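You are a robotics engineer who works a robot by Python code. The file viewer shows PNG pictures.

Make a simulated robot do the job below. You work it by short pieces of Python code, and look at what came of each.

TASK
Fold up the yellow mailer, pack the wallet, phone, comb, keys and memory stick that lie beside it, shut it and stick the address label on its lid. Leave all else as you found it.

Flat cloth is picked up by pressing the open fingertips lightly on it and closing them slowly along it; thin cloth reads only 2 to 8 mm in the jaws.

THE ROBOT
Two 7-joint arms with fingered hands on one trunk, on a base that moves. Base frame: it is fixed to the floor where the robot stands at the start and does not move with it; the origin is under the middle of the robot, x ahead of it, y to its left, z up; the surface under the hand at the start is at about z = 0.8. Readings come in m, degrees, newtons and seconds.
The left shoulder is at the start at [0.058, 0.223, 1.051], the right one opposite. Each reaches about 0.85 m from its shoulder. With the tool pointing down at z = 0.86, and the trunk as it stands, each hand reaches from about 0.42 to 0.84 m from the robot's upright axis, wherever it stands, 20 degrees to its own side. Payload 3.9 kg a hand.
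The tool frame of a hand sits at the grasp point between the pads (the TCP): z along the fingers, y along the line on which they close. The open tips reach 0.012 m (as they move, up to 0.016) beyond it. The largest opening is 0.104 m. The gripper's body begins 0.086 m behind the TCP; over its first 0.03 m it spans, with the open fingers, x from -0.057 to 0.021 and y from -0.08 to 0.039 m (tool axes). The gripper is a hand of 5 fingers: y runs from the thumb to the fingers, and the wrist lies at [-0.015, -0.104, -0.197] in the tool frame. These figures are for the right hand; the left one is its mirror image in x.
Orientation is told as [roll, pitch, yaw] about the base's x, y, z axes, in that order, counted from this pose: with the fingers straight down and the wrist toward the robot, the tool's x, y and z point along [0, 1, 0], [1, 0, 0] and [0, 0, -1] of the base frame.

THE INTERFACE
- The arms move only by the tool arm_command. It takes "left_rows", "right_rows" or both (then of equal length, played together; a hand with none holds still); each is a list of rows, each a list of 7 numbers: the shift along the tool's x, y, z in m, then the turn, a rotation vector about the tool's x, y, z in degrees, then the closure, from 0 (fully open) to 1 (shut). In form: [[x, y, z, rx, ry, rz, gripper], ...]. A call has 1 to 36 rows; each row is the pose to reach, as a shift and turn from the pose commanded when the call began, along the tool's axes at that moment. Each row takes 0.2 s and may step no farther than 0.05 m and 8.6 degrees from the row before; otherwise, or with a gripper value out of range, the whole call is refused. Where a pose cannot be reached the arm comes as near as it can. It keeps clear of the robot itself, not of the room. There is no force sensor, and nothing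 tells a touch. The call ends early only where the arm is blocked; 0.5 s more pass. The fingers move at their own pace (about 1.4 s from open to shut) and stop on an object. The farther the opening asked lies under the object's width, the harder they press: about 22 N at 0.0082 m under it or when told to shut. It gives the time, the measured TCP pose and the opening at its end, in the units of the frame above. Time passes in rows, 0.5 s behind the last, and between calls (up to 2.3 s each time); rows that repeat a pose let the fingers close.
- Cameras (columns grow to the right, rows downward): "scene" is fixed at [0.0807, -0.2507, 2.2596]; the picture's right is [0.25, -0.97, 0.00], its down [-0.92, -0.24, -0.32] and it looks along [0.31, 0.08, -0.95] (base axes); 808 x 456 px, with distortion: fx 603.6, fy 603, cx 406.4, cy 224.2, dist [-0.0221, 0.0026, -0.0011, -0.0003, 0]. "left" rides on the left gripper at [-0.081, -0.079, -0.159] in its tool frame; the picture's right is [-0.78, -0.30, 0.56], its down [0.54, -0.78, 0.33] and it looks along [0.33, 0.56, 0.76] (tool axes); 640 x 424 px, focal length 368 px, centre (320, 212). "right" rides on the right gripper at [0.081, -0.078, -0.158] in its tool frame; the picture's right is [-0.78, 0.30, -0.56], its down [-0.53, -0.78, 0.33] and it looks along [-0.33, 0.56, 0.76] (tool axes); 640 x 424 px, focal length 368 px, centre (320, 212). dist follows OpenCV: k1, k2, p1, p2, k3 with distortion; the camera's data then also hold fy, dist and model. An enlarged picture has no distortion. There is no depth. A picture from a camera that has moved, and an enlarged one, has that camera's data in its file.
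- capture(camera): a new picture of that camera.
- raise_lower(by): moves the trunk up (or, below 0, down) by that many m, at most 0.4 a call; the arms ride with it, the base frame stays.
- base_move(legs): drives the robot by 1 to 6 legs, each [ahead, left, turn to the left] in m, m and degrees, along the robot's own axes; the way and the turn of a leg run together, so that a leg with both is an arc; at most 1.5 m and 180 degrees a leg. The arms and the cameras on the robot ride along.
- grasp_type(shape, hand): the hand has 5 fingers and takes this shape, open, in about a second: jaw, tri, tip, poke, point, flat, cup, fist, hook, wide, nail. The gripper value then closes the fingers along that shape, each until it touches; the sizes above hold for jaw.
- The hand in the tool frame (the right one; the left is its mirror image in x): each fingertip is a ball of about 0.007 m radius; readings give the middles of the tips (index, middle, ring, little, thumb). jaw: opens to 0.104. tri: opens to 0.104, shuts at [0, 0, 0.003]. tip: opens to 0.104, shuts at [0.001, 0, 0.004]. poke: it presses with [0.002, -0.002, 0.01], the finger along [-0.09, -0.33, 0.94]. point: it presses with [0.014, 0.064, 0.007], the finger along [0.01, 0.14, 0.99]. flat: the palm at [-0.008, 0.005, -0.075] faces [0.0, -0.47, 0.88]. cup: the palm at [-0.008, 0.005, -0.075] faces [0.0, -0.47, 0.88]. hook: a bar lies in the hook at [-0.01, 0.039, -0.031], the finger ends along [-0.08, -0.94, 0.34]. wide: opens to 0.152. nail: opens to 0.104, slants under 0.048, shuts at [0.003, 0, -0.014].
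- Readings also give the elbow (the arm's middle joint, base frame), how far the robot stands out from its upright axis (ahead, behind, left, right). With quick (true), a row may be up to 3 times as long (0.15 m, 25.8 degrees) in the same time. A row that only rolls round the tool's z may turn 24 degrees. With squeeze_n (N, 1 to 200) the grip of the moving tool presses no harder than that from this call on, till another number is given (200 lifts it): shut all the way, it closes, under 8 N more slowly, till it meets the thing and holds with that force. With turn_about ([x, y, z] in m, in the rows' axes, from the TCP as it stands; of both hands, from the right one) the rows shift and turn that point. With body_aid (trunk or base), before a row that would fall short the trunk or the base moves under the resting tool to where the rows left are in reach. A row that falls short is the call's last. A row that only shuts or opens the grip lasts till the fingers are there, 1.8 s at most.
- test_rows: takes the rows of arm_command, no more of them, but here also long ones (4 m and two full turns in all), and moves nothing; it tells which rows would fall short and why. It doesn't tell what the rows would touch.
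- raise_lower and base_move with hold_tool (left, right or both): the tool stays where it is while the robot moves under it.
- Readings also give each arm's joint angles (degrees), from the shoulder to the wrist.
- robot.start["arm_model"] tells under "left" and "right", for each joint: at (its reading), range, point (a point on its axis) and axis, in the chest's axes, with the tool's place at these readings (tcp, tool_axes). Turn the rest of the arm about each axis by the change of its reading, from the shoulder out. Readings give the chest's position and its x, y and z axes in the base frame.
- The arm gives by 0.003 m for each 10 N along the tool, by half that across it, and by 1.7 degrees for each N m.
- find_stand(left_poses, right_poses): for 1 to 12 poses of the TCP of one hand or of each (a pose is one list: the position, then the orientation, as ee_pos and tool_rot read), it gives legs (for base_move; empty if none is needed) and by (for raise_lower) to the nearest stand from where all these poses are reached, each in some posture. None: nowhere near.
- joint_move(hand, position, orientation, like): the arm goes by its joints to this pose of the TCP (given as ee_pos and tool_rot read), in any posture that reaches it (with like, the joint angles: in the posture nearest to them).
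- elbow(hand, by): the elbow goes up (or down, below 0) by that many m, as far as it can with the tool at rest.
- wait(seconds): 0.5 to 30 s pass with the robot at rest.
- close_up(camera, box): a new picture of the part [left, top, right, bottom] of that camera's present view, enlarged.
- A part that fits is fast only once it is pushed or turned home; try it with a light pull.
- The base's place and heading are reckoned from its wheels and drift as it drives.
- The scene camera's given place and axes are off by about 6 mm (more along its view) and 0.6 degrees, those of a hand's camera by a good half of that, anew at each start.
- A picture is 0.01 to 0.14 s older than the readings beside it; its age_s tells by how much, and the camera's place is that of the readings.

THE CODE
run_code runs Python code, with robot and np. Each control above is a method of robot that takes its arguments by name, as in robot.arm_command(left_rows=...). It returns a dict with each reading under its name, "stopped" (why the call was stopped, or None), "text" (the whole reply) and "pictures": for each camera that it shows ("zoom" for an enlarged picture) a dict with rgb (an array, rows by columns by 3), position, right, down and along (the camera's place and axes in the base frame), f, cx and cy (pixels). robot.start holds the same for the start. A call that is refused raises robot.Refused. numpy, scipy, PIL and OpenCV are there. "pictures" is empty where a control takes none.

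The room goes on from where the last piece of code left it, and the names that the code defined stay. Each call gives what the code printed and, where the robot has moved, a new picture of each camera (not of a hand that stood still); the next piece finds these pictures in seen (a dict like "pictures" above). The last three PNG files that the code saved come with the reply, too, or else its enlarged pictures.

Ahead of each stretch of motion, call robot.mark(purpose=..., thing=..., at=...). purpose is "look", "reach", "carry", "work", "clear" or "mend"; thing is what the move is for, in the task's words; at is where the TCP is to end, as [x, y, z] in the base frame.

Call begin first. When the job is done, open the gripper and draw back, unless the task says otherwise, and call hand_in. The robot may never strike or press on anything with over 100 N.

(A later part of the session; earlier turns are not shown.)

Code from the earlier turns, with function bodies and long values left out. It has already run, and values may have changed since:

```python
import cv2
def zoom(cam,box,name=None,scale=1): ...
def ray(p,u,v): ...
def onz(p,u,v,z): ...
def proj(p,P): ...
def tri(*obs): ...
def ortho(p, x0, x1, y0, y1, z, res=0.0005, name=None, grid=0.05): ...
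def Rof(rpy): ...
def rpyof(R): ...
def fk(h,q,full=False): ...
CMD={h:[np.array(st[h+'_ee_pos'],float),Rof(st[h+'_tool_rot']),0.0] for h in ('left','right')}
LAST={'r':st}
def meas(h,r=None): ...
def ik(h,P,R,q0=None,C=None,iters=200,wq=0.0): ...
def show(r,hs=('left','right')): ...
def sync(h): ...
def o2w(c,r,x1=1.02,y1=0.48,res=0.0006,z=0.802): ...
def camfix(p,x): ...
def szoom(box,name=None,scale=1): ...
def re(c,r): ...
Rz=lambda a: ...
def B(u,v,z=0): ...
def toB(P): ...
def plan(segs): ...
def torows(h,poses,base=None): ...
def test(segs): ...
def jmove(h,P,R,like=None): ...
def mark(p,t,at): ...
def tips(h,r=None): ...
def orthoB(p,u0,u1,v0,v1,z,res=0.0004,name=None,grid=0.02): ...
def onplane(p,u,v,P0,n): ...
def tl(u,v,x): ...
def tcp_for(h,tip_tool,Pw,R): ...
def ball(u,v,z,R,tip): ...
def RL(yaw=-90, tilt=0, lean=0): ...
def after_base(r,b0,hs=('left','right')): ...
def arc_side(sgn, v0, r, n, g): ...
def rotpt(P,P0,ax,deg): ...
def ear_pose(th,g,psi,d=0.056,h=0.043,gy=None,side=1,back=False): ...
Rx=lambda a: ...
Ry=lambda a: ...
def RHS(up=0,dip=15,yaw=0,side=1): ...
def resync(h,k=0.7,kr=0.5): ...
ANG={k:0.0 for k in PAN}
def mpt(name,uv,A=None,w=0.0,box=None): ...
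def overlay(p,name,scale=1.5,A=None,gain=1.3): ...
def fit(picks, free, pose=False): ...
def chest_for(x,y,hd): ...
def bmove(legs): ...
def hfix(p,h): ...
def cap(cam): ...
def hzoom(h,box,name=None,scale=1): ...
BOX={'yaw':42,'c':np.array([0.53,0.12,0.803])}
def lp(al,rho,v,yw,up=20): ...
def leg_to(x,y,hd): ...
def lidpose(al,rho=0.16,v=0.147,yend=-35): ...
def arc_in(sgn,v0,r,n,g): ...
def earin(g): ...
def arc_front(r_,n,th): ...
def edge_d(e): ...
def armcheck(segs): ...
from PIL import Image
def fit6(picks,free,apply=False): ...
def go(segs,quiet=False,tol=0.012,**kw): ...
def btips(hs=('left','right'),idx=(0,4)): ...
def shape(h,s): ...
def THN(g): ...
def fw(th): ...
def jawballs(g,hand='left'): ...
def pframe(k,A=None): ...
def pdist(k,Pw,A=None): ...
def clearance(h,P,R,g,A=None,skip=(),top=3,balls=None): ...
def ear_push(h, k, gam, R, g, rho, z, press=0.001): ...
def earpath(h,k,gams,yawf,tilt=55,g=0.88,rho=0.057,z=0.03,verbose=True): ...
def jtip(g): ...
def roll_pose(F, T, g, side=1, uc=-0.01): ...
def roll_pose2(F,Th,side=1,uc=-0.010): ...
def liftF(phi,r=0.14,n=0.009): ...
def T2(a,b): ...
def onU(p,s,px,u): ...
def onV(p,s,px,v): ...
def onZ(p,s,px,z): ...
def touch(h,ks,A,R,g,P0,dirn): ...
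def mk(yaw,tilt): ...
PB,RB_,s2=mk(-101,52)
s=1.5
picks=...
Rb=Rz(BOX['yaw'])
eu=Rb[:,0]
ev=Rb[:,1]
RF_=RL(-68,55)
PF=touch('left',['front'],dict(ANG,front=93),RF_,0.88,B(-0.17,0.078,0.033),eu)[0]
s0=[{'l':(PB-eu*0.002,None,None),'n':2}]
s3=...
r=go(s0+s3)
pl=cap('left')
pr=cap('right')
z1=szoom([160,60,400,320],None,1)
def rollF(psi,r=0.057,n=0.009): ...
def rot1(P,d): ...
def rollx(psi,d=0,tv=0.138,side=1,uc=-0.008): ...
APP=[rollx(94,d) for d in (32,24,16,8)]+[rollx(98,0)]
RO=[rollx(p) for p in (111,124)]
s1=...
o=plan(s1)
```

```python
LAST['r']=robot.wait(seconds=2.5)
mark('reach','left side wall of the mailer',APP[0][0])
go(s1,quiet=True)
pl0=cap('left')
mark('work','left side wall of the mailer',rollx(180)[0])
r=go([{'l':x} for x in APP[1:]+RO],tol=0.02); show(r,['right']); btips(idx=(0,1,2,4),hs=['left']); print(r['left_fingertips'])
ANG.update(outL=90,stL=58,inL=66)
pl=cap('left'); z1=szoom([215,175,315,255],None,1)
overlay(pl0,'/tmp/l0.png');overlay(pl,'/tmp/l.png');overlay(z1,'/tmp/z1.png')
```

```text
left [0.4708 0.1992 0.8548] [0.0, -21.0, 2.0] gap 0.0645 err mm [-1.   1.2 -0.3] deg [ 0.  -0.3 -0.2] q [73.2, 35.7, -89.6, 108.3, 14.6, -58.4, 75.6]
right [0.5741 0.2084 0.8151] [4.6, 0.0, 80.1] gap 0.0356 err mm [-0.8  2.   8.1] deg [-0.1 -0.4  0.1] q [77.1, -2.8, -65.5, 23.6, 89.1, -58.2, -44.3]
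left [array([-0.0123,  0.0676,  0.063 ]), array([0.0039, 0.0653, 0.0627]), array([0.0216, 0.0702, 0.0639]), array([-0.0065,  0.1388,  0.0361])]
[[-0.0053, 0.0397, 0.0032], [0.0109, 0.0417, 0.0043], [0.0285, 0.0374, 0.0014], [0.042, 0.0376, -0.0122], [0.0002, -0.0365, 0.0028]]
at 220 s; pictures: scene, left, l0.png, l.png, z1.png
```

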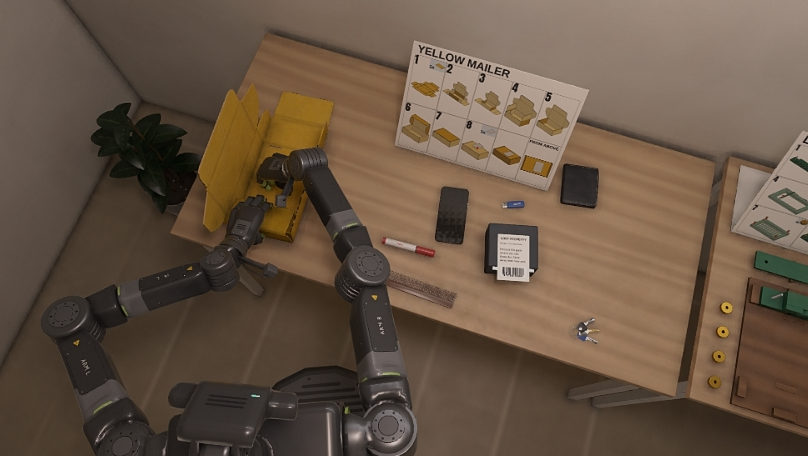

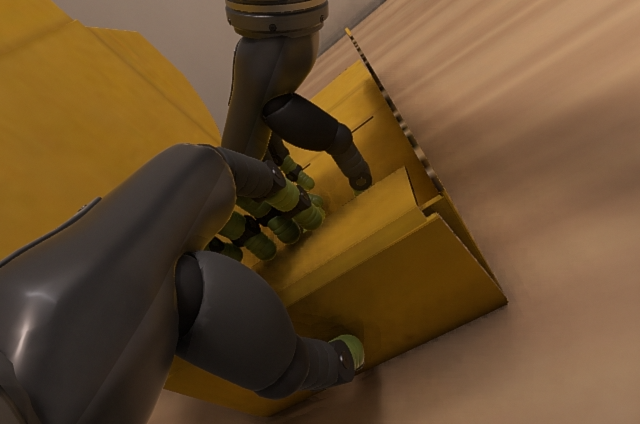

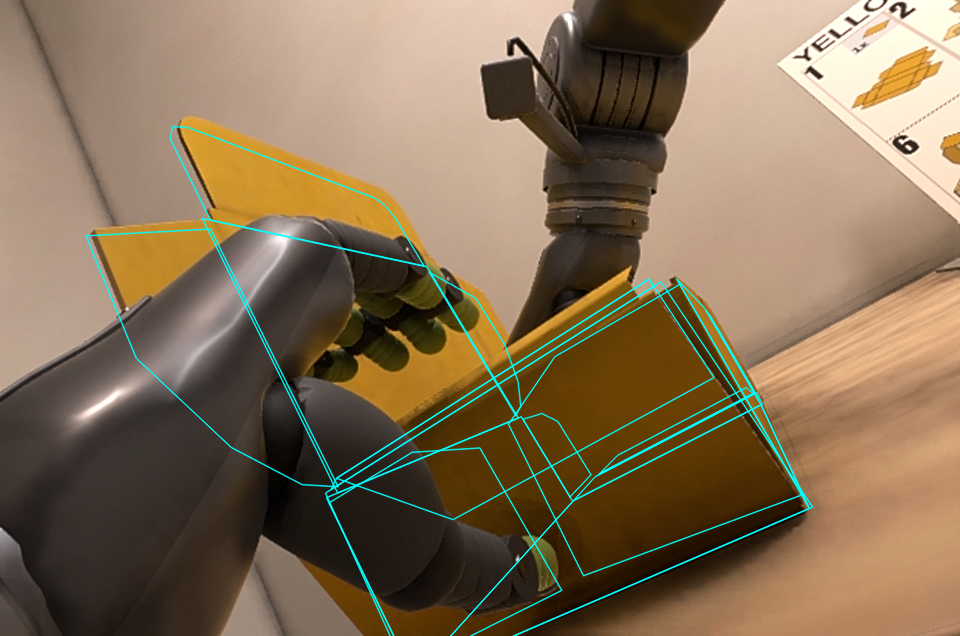

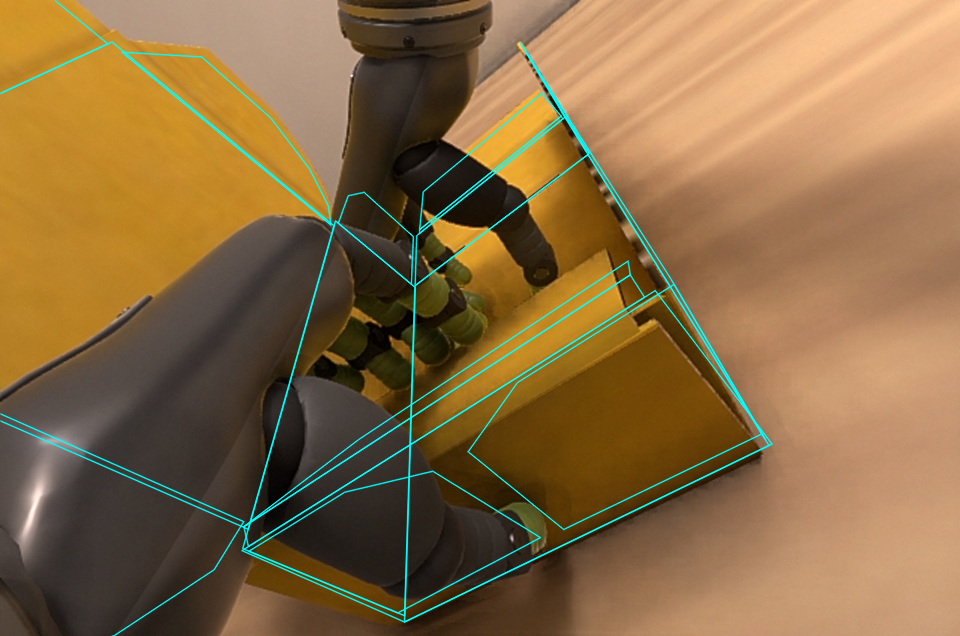

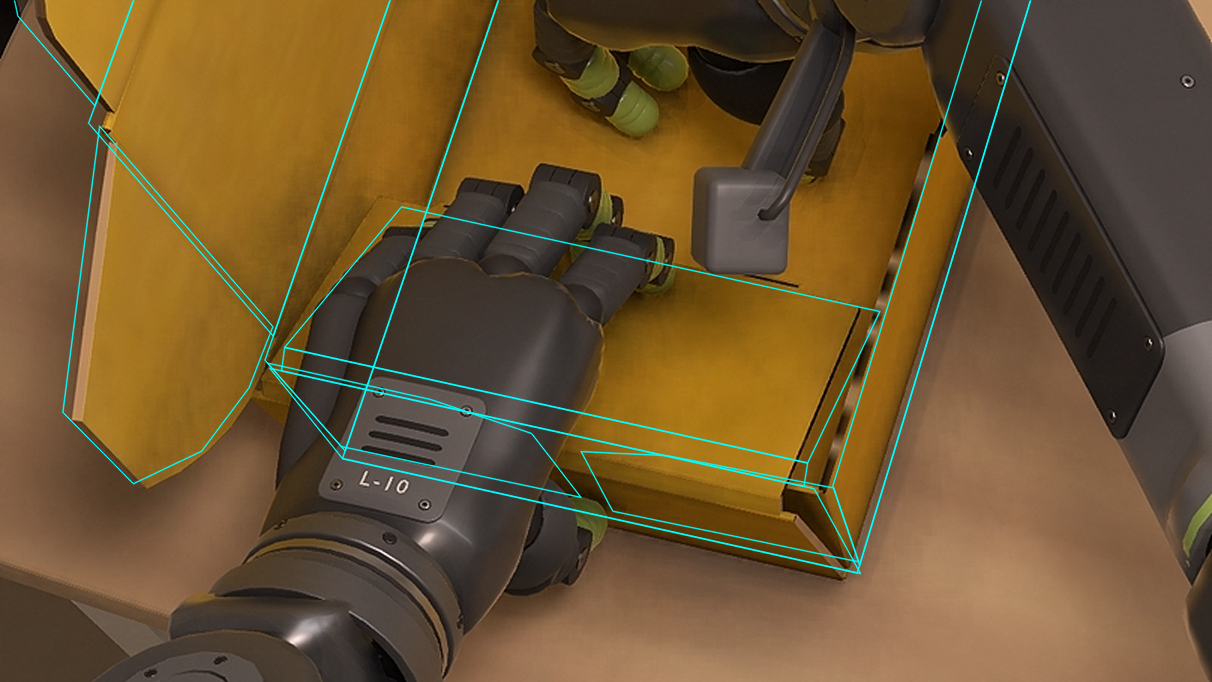

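```python
zl=hzoom('left',[370,140,520,320],'/tmp/l.png',1.5)
z3=szoom([275,215,305,245],'/tmp/z3.png',1.3)
z2=szoom([220,205,250,235],'/tmp/z2.png',1.3)
```

```text
at 221 s; pictures: l.png, z3.png, z2.png
```

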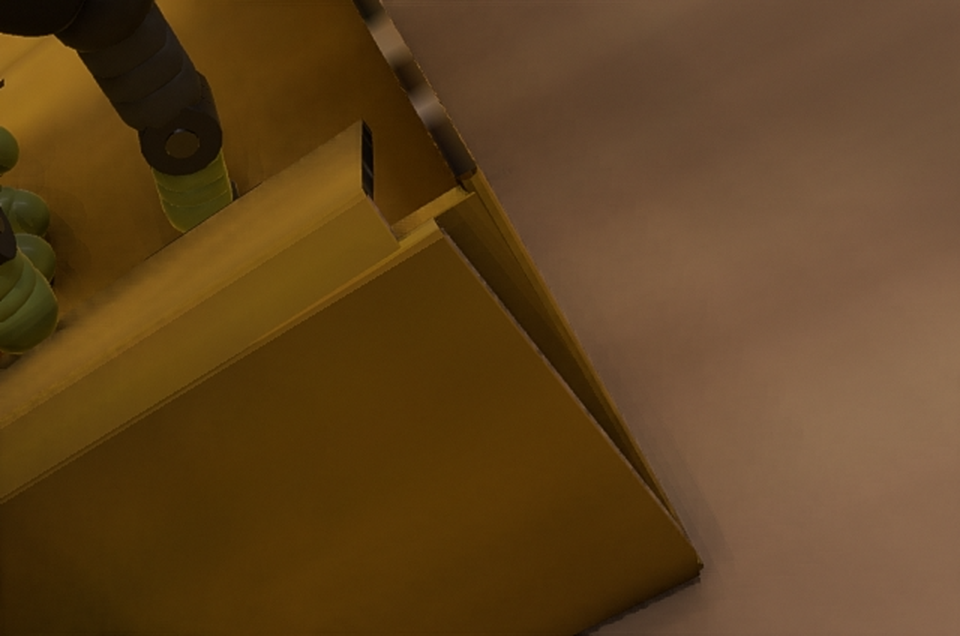

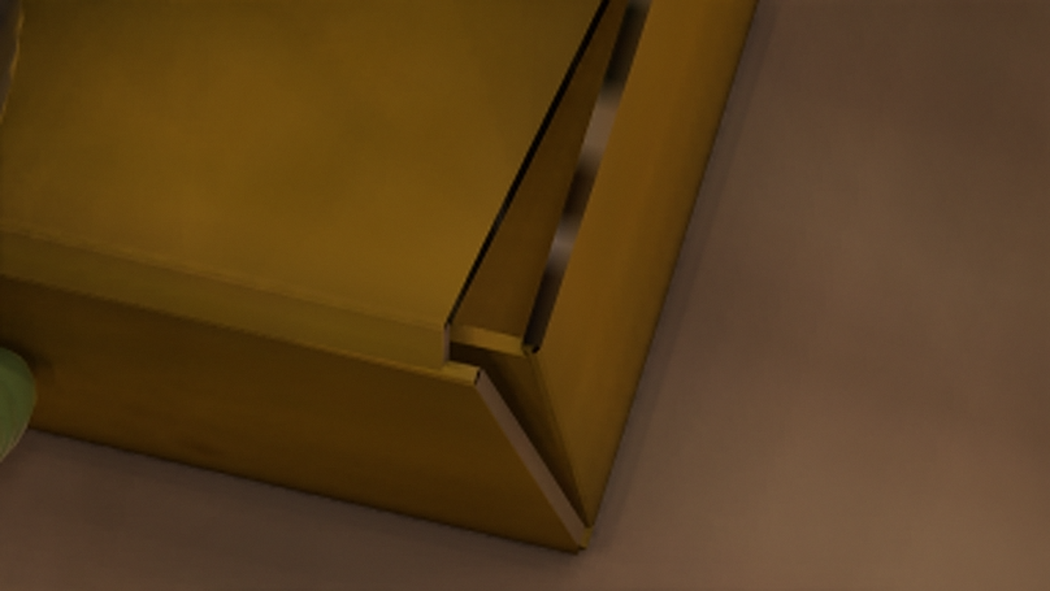

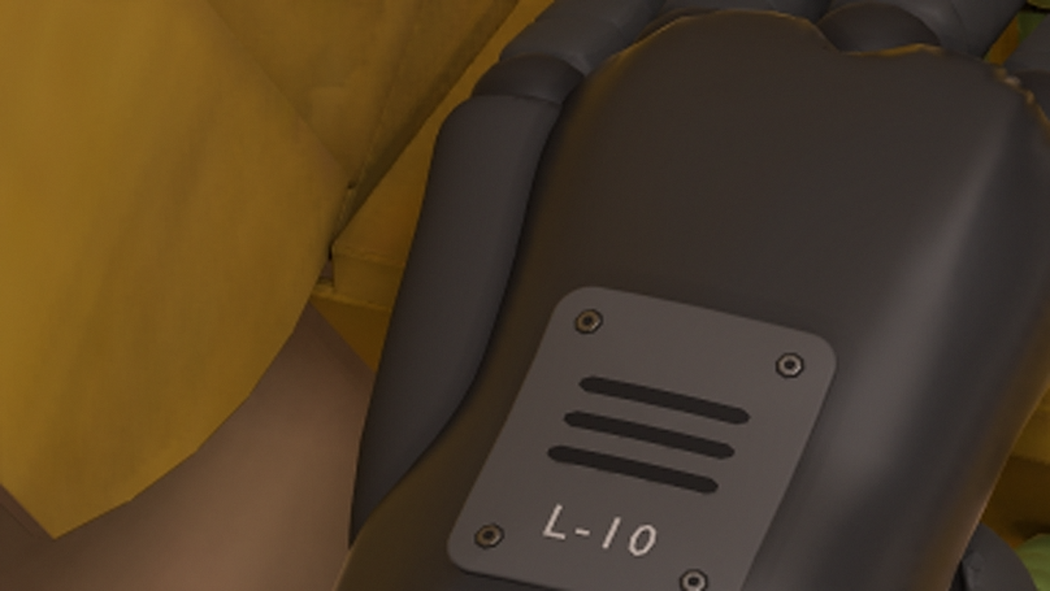

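```python
def rollx(psi,d=0,tv=0.1345,side=1,uc=-0.006,dv=0.0):
    F=rollF(psi,r=np.interp(psi,[100,180],[0.057,0.047]))+[dv,0]; Th=(tv,np.interp(psi,[120,180],[0.036,0.033]))
    return roll_pose2(rot1(F,d),rot1(Th,d),side,uc)
RO=[rollx(112,dv=-0.002),rollx(116,dv=-0.002),rollx(126,dv=-0.001),rollx(136),rollx(146)]
for x in RO: print(toB(x[0]).round(3),round(-rpyof(x[1])[1]),round(x[2],2))
r=go([{'l':x} for x in RO]+[{'l':RO[-1]}],tol=0.02); show(r,['right']); btips(idx=(0,1,2,4),hs=['left']); print(r['left_fingertips'])
zl=hzoom('left',[300,100,560,380],'/tmp/l.png',1.5)
z3=szoom([260,195,320,250],'/tmp/z3.png',1.3)
pr=cap('right'); Image.fromarray(pr['rgb']).save('/tmp/r.png')
```

```text
[-0.006  0.1    0.058] 27 0.38
[-0.006  0.101  0.056] 25 0.4
[-0.006  0.103  0.051] 21 0.48
[-0.006  0.106  0.047] 16 0.56
[-0.006  0.109  0.044] 12 0.64
left [0.4676 0.2006 0.8459] [-0.2, -12.2, 2.2] gap 0.0425 err mm [ 0.1  0.7 -0.8] deg [-0.2 -0.2 -0.1] q [77.2, 34.1, -90.7, 104.6, 28.7, -59.1, 69.5]
right [0.5741 0.2084 0.8151] [4.6, 0.0, 80.1] gap 0.0356 err mm [-0.8  2.   8.1] deg [-0.1 -0.4  0.1] q [77.1, -2.8, -65.5, 23.5, 89.1, -58.2, -44.4]
left [array([-0.0106,  0.0817,  0.0454]), array([0.0058, 0.0811, 0.0454]), array([0.0225, 0.0821, 0.0483]), array([-0.0057,  0.1359,  0.0334])]
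[[-0.0053, 0.0271, 0.0033], [0.0111, 0.0277, 0.0034], [0.0278, 0.0273, 0.0003], [0.042, 0.0256, -0.0121], [-0.0004, -0.0284, 0.0036]]
at 223 s; pictures: scene, left, l.png, z3.png, r.png
```

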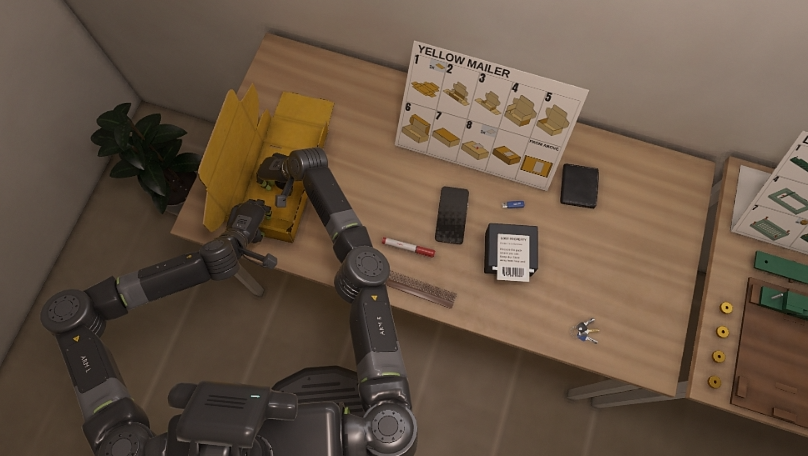

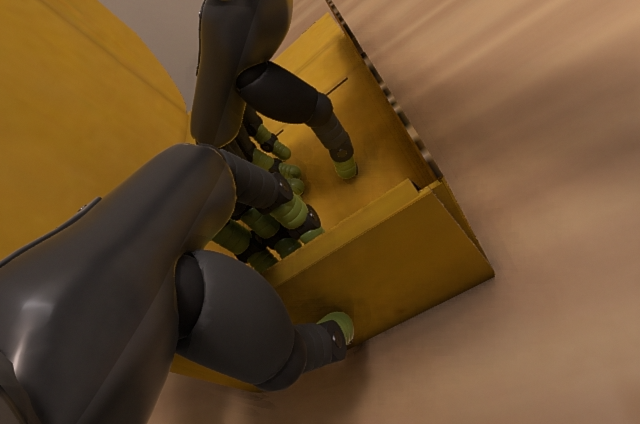

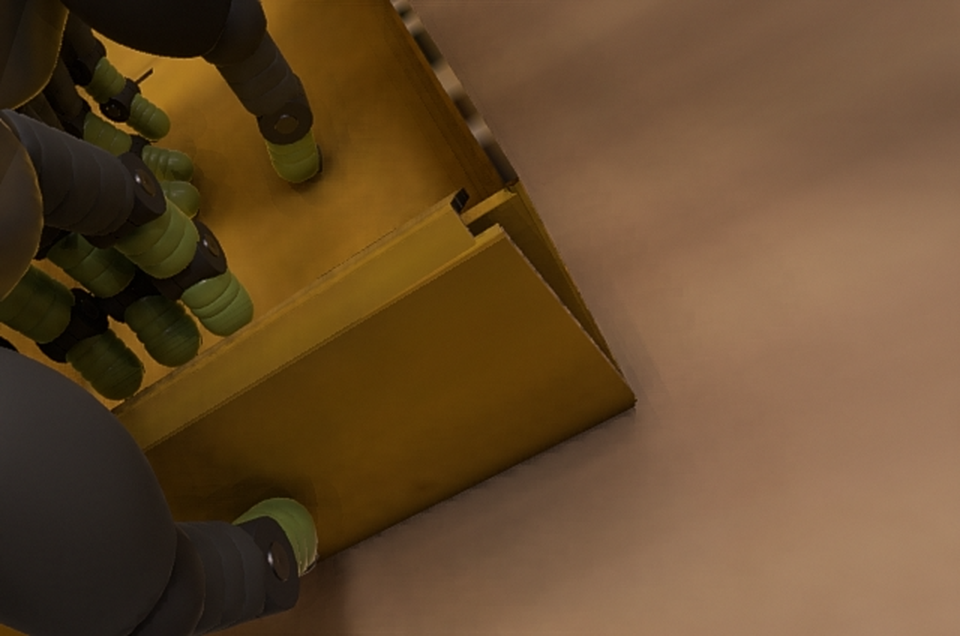

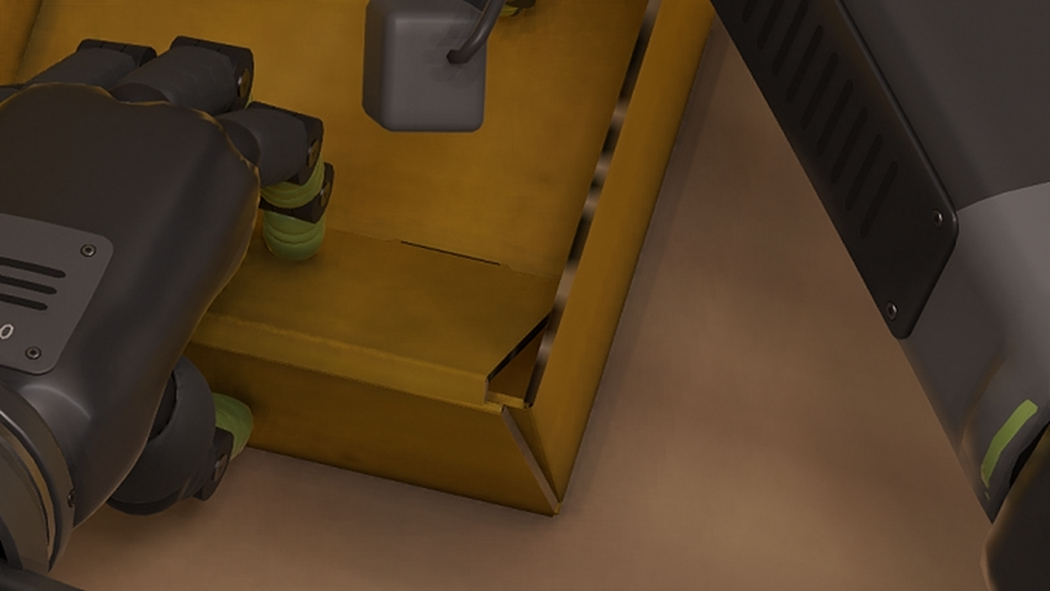

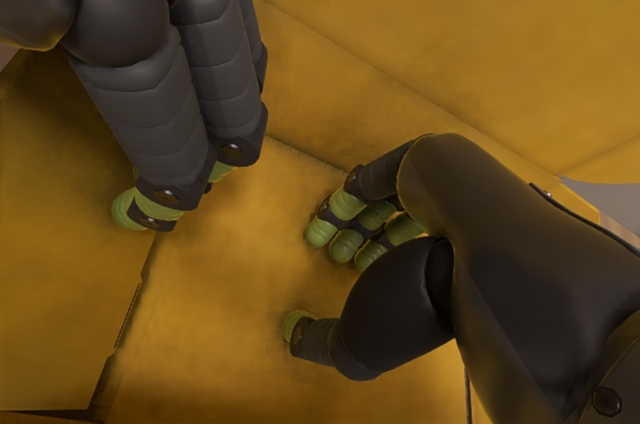

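```python
RO=[rollx(156),rollx(165),rollx(173)]
Pf=B(-0.006,0.1222,0.034)
segs=[{'l':x} for x in RO]+[{'l':(Pf+[0,0,0.001],RL(-90,0),0.93)},{'l':(Pf,RL(-90,0),1.0)},{'l':(Pf,RL(-90,0),1.0),'n':2}]
r=go(segs,tol=0.02); show(r,['right']); btips(idx=(0,1,2,4),hs=['left']); print(r['left_fingertips'])
zl=hzoom('left',[300,100,560,380],'/tmp/l.png',1.5)
z3=szoom([260,195,320,250],'/tmp/z3.png',1.3)
zr=hzoom('right',[0,60,260,380],'/tmp/r.png',1.5)
```

```text
left [0.4519 0.1991 0.8381] [0.0, 0.0, 2.1] gap 0.0129 err mm [-2.4 -0.3  1.1] deg [ 0.   0.  -0.1] q [80.6, 31.5, -90.9, 99.9, 45.4, -63.1, 60.9]
right [0.5741 0.2083 0.8151] [4.5, 0.0, 80.1] gap 0.0356 err mm [-0.8  1.9  8.1] deg [-0.1 -0.5  0.1] q [77.1, -2.8, -65.4, 23.4, 89.1, -58.1, -44.5]
left [array([-0.0115,  0.1151,  0.032 ]), array([0.0045, 0.1149, 0.0334]), array([0.0213, 0.1095, 0.0359]), array([-0.0069,  0.133 ,  0.035 ])]
[[-0.0053, 0.0096, 0.0031], [0.0107, 0.0097, 0.0017], [0.0275, 0.0151, -0.0008], [0.043, 0.0109, -0.0121], [-0.0007, -0.0083, 0.0001]]
at 226 s; pictures: scene, left, l.png, z3.png, r.png
```

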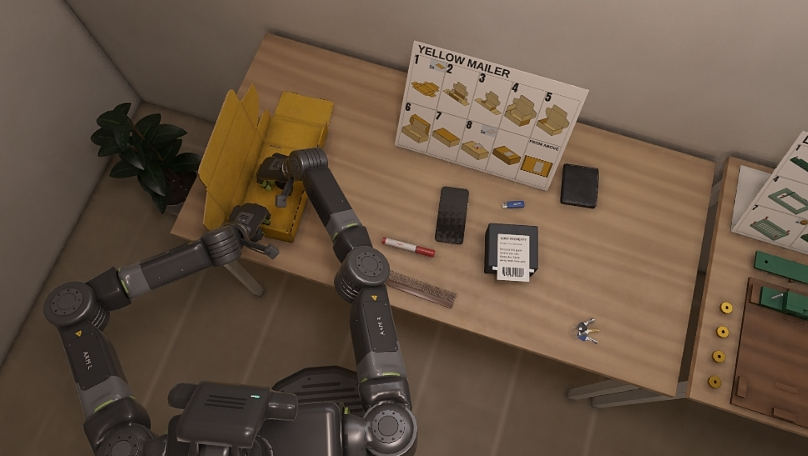

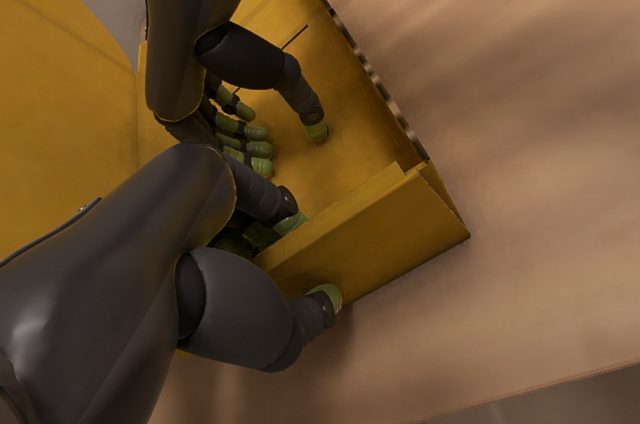

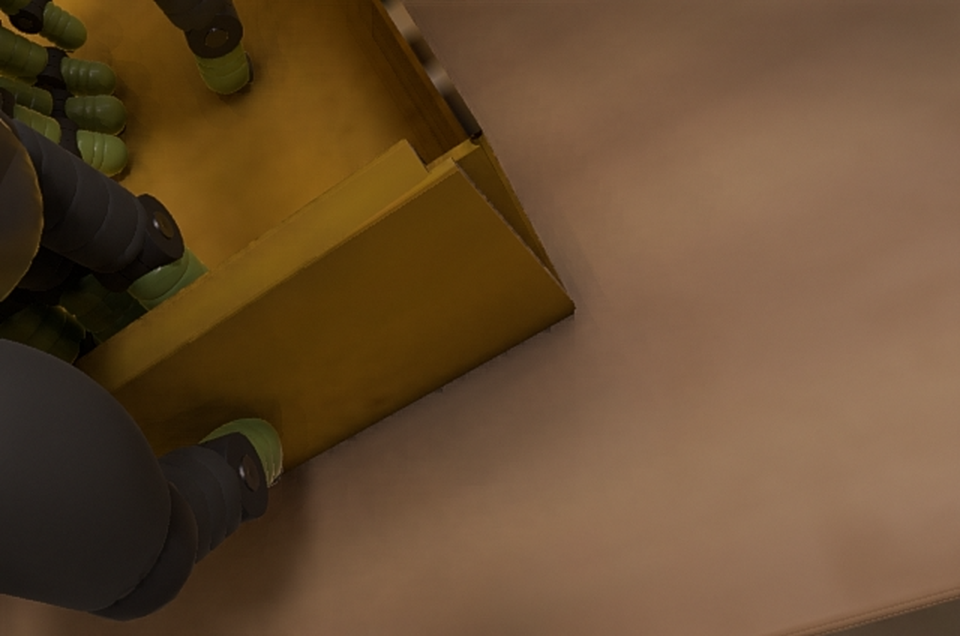

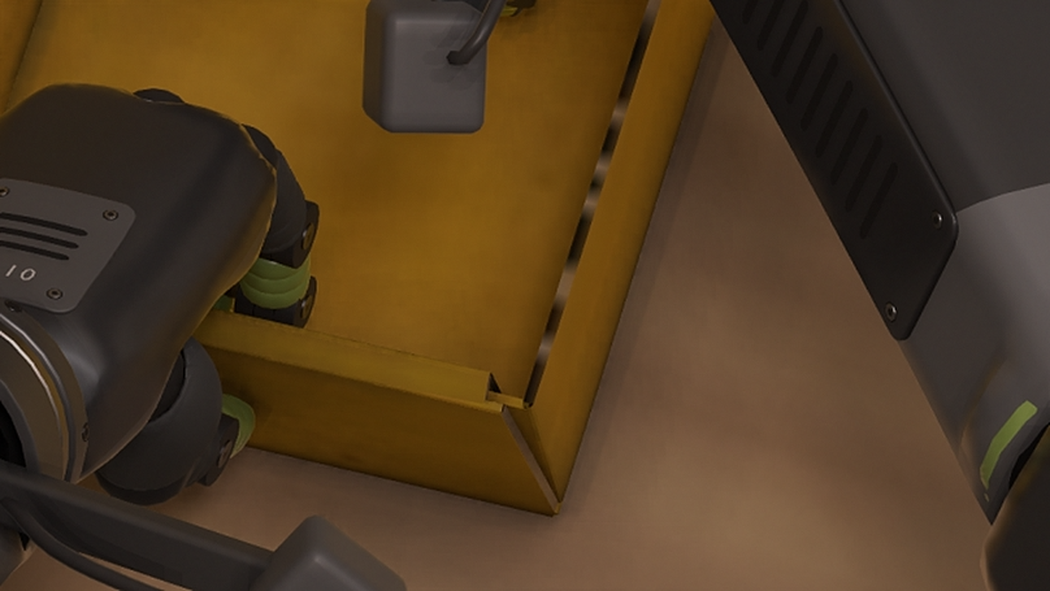

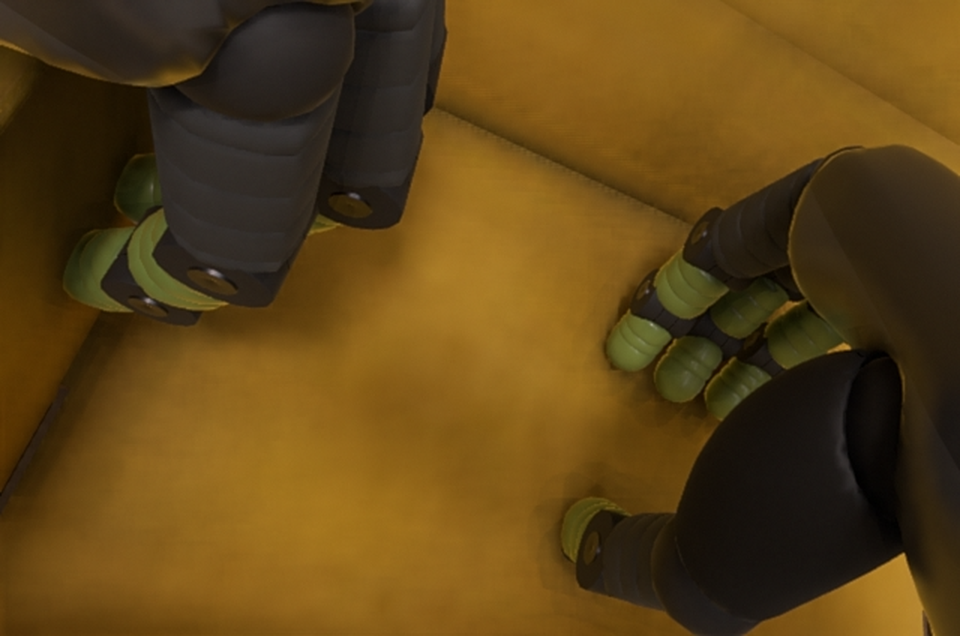

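```python
zr=hzoom('right',[0,220,90,340],None,1.5)
im=np.clip(cv2.resize(zr['rgb'],None,fx=1.5,fy=1.5).astype(float)*2.2,0,255).astype(np.uint8); Image.fromarray(im).save('/tmp/r.png')
for z in (0.0015,0.0):
    print(proj(zr,np.array([B(-0.026,0.1175,z),B(-0.026,0.1225,z),B(-0.059,0.1175,z)]))*1.5)
```

```text
[[176.8537 221.5373]
 [ 96.6323 202.0372]
 [-75.8339 693.9891]]
[[179.2144 226.9828]
 [ 99.6886 207.7175]
 [-70.8541 695.7767]]
at 226 s; pictures: r.png
```

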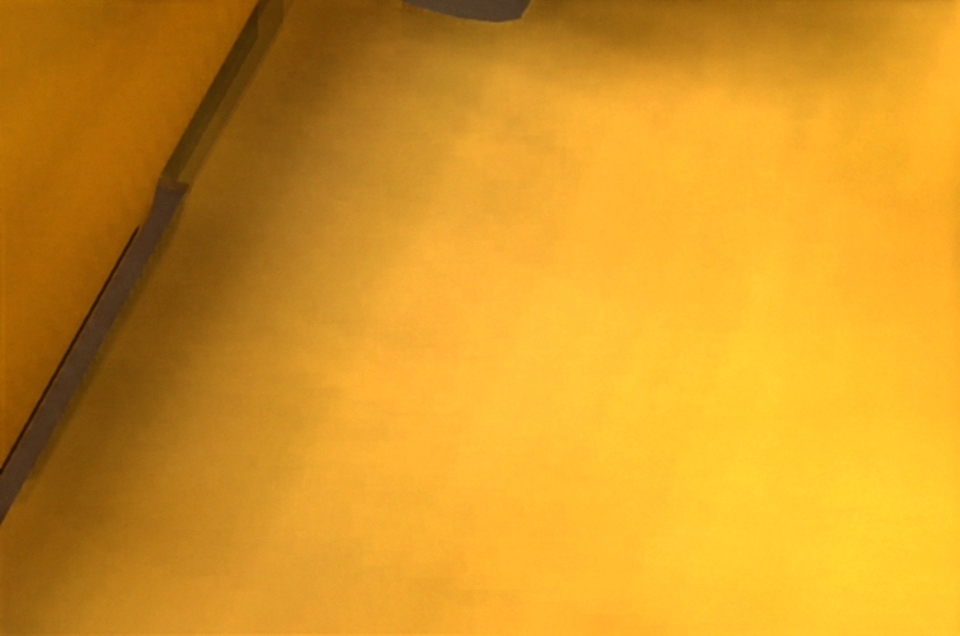

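```python
mark('work','left side wall of the mailer',CMD['left'][0])
r=go([{'l':(B(-0.006,0.119,0.034),None,0.7),'n':2}],tol=0.02); btips(idx=(0,1,2,4),hs=['left'])
zr=hzoom('right',[0,220,90,340],None,1.5)
im=np.clip(cv2.resize(zr['rgb'],None,fx=1.5,fy=1.5).astype(float)*2.2,0,255).astype(np.uint8); Image.fromarray(im).save('/tmp/r.png')
zl=hzoom('left',[300,100,560,380],'/tmp/l.png',1.5)
z3=szoom([260,195,320,250],'/tmp/z3.png',1.3)
```

```text
left [0.4578 0.2011 0.8393] [0.0, -0.1, 2.1] gap 0.0216 err mm [0.3 1.6 2.3] deg [ 0.  -0.1 -0.1] q [80.7, 31.1, -90.7, 98.9, 45.7, -62.7, 60.3]
left [array([-0.0105,  0.1033,  0.0332]), array([0.0061, 0.1026, 0.0334]), array([0.0239, 0.0989, 0.0368]), array([-0.005 ,  0.1355,  0.0348])]
at 227 s; pictures: scene, left, r.png, l.png, z3.png
```

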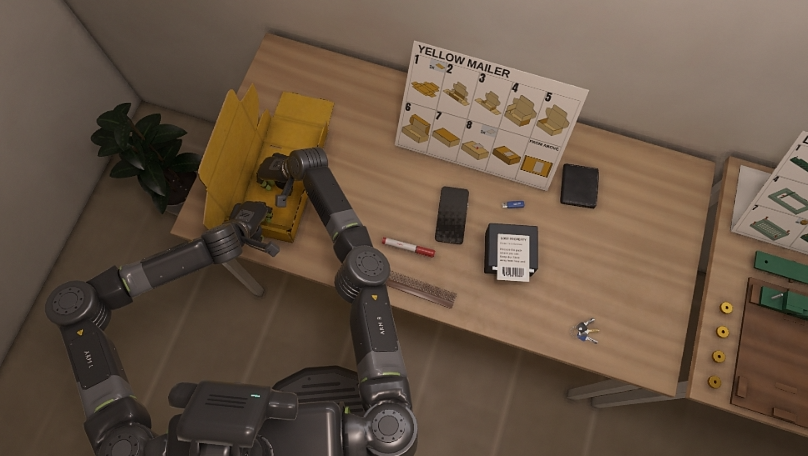

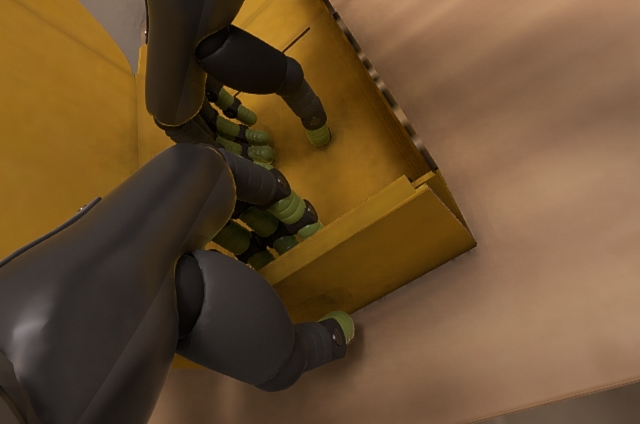

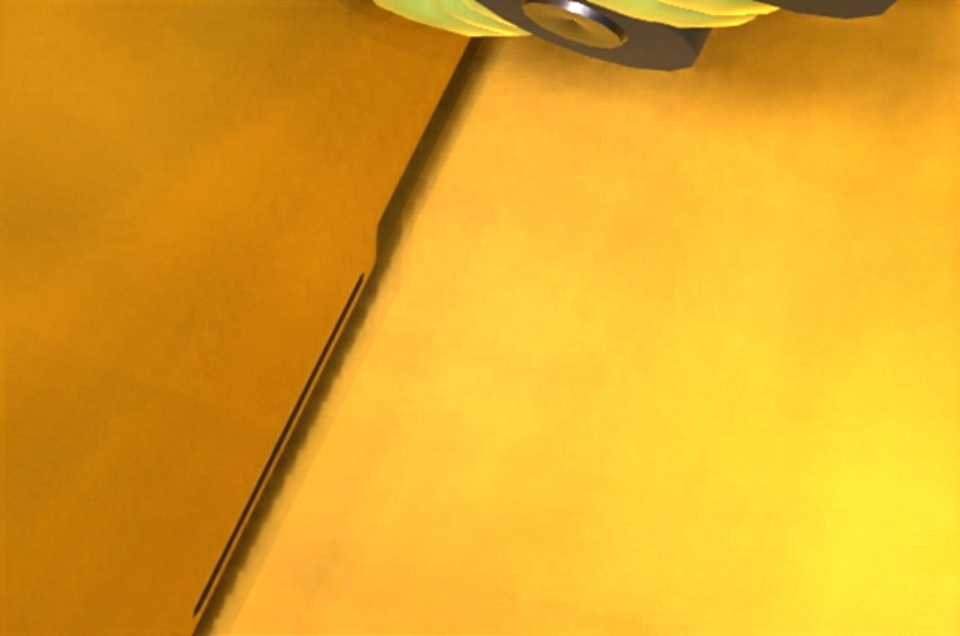

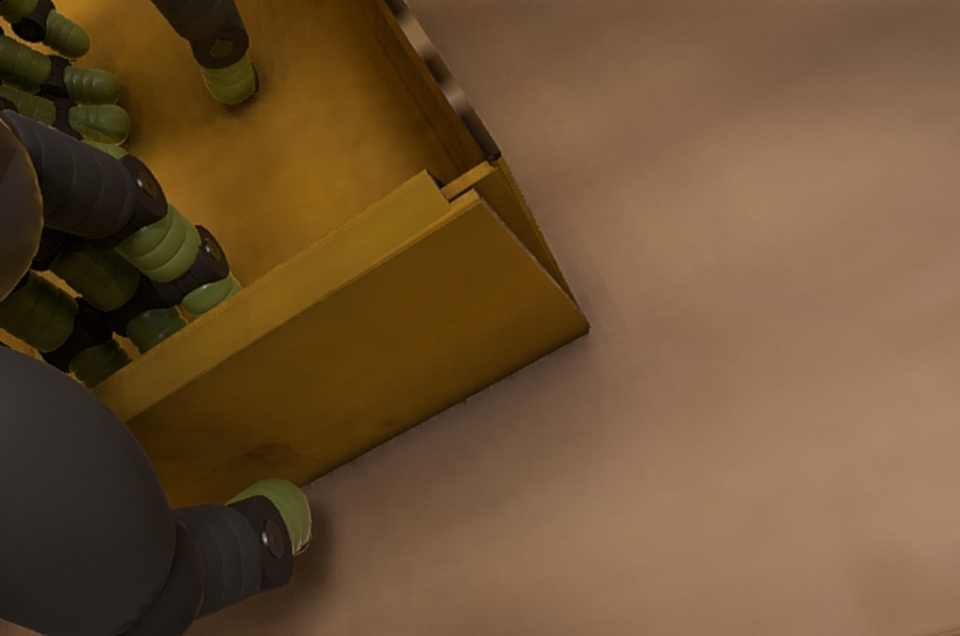

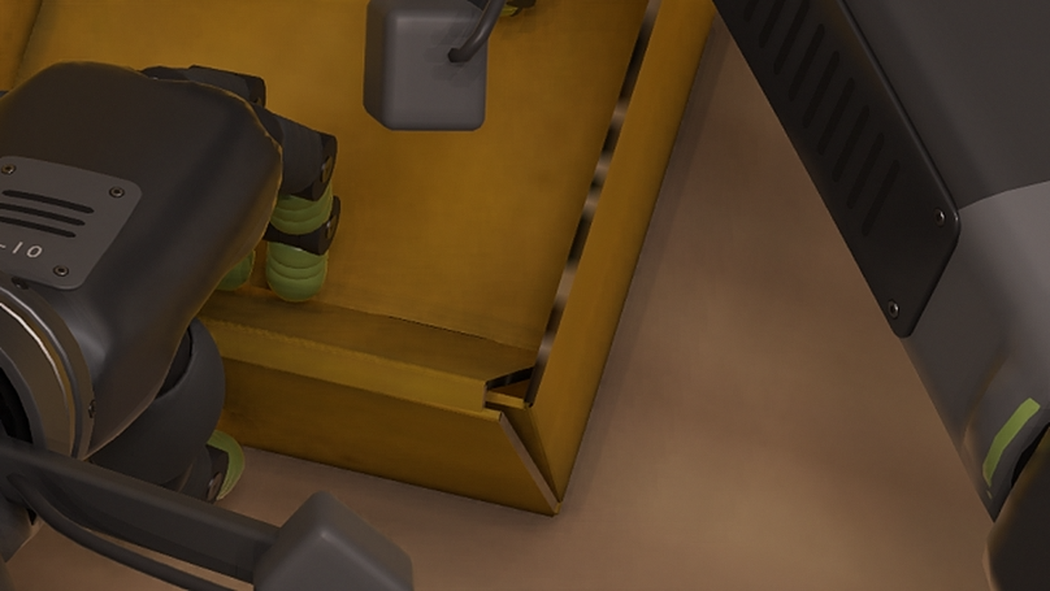

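```python
z4=szoom([284,222,304,244],'/tmp/z4.png',1.5)
zl=hzoom('left',[385,150,485,260],'/tmp/l.png',1.5)
print('corner',onZ(zl,1.5,(0,0),0) if False else '')
```

```text
corner
at 227 s; pictures: z4.png, l.png
```

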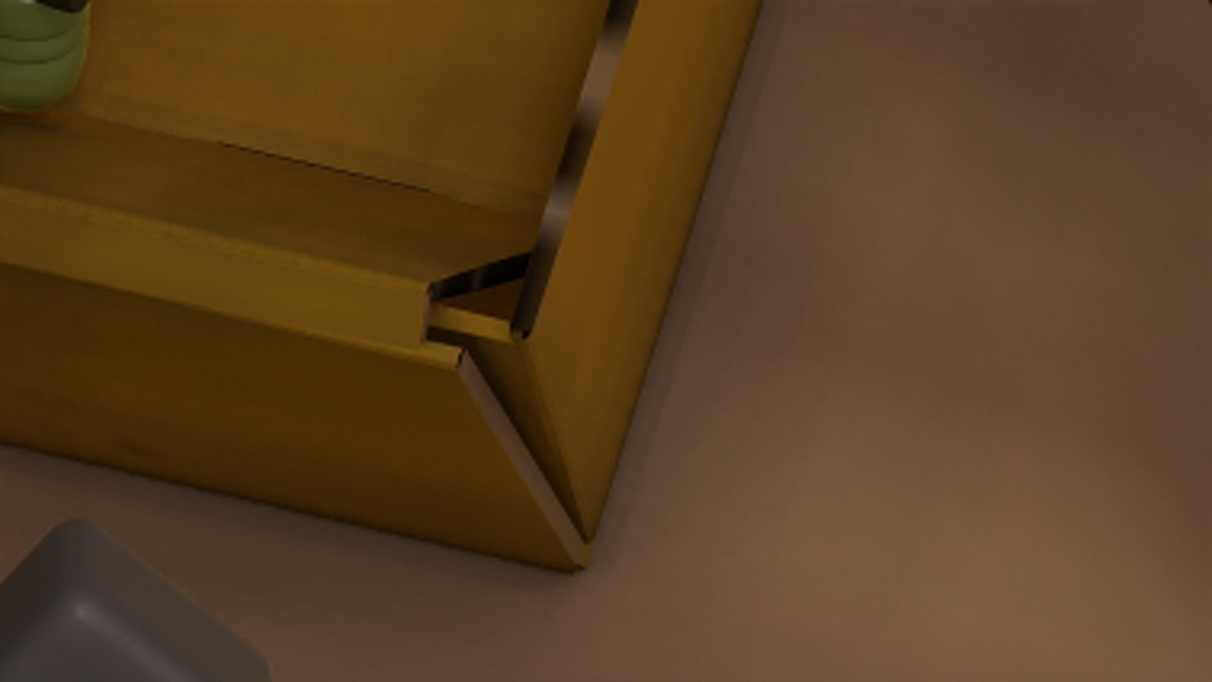

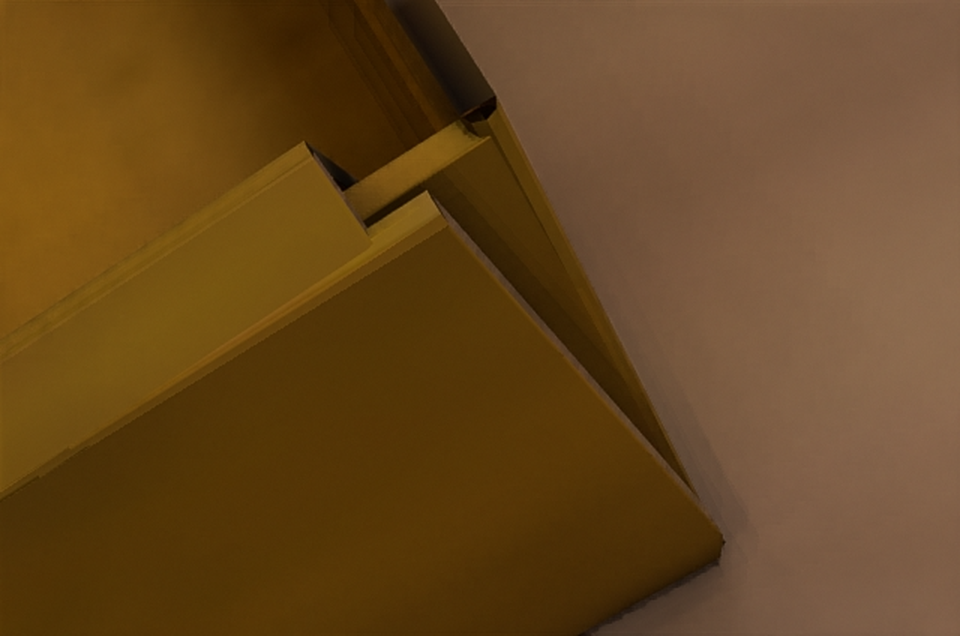

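```python
s=1.5
print('base',T2((zl,s,(720,562)),(z4,s,(578,572))))
print('wall top outer',T2((zl,s,(448,227)),(z4,s,(456,368))))
print('wall top inner',T2((zl,s,(428,192)),(z4,s,(462,349))))
print('strip h2',T2((zl,s,(371,242)),(z4,s,(421,347))))
print('strip h3',T2((zl,s,(306,142)),(z4,s,(429,286))))
print('ear top outer',T2((zl,s,(489,138)),(z4,s,(511,339))))
print('ear top inner',T2((zl,s,(461,119)),(z4,s,(514,321))))
print('front top outer',T2((zl,s,(496,96)),(z4,s,(530,335))))
print('stripe',T2((zr,s,(362,275)),(z4,s,(217,143))),T2((zr,s,(194,615)),(z4,s,(432,191))))
```

```text
base (array([-0.077 ,  0.1296,  0.0022]), array([ 0.1,  0.1, -0. , -0.2]))
wall top outer (array([-0.0786,  0.1324,  0.0823]), array([-0.1, -0. ,  0.1,  0.1]))
wall top inner (array([-0.0789,  0.1306,  0.0836]), array([ 0.,  0., -0., -0.]))
strip h2 (array([-0.0746,  0.1313,  0.0836]), array([ 0., -0., -0., -0.]))
strip h3 (array([-0.0748,  0.126 ,  0.0882]), array([-0.,  0.,  0.,  0.]))
ear top outer (array([-0.083 ,  0.1277,  0.0806]), array([-0.3, -0. ,  0.2,  0.2]))
ear top inner (array([-0.0824,  0.1254,  0.0801]), array([-0., -0.,  0.,  0.]))
front top outer (array([-0.085 ,  0.1271,  0.0827]), array([ 0.2,  0. , -0.1, -0.1]))
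stripe (array([-0.0343,  0.1007,  0.0364]), array([ 0. , -0.4,  0.4,  0.1])) (array([-0.0554,  0.1006,  0.0333]), array([ 0.3,  1.6, -2. ,  0.3]))
at 227 s; pictures: none, as the robot has not moved
```

```python
BOX['c']=BOX['c']+Rz(BOX['yaw'])@np.array([0.002,0.0022,0]); BOX['yaw']-=0.4
resync('left',0.5)
print(toB(CMD['left'][0]))
Rv=RL(-90,0)
r=go([{'l':(B(-0.008,0.1185,0.026),Rv,0.78),'n':2},{'l':(B(-0.008,0.1185,0.018),Rv,0.78),'n':3}],tol=0.02); btips(idx=(0,1,2,4),hs=['left'])
def corner(tag=''):
    global z4,zl
    z4=szoom([284,222,304,244],'/tmp/z4.png',1.2)
    c=proj(cap('left'),B(-0.076,0.125,0.075)[None])[0]
    zl=hzoom('left',[int(c[0]-50),int(c[1]-40),int(c[0]+50),int(c[1]+70)],'/tmp/l.png',1.5)
corner()
pr=cap('right'); Image.fromarray(pr['rgb']).save('/tmp/r.png')
```

```text
[-0.008   0.1166  0.0352]
left [0.4556 0.201  0.8217] [-0.1, 0.2, 1.5] gap 0.0235 err mm [-0.2  0.7  0.7] deg [-0.1  0.2 -0.3] q [79.6, 31.0, -92.5, 97.7, 44.7, -60.4, 60.6]
left [array([-0.0134,  0.1002,  0.0159]), array([0.0042, 0.1005, 0.0153]), array([0.0209, 0.1003, 0.0188]), array([-0.0075,  0.1324,  0.0167])]
at 229 s; pictures: scene, left, z4.png, l.png, r.png
```

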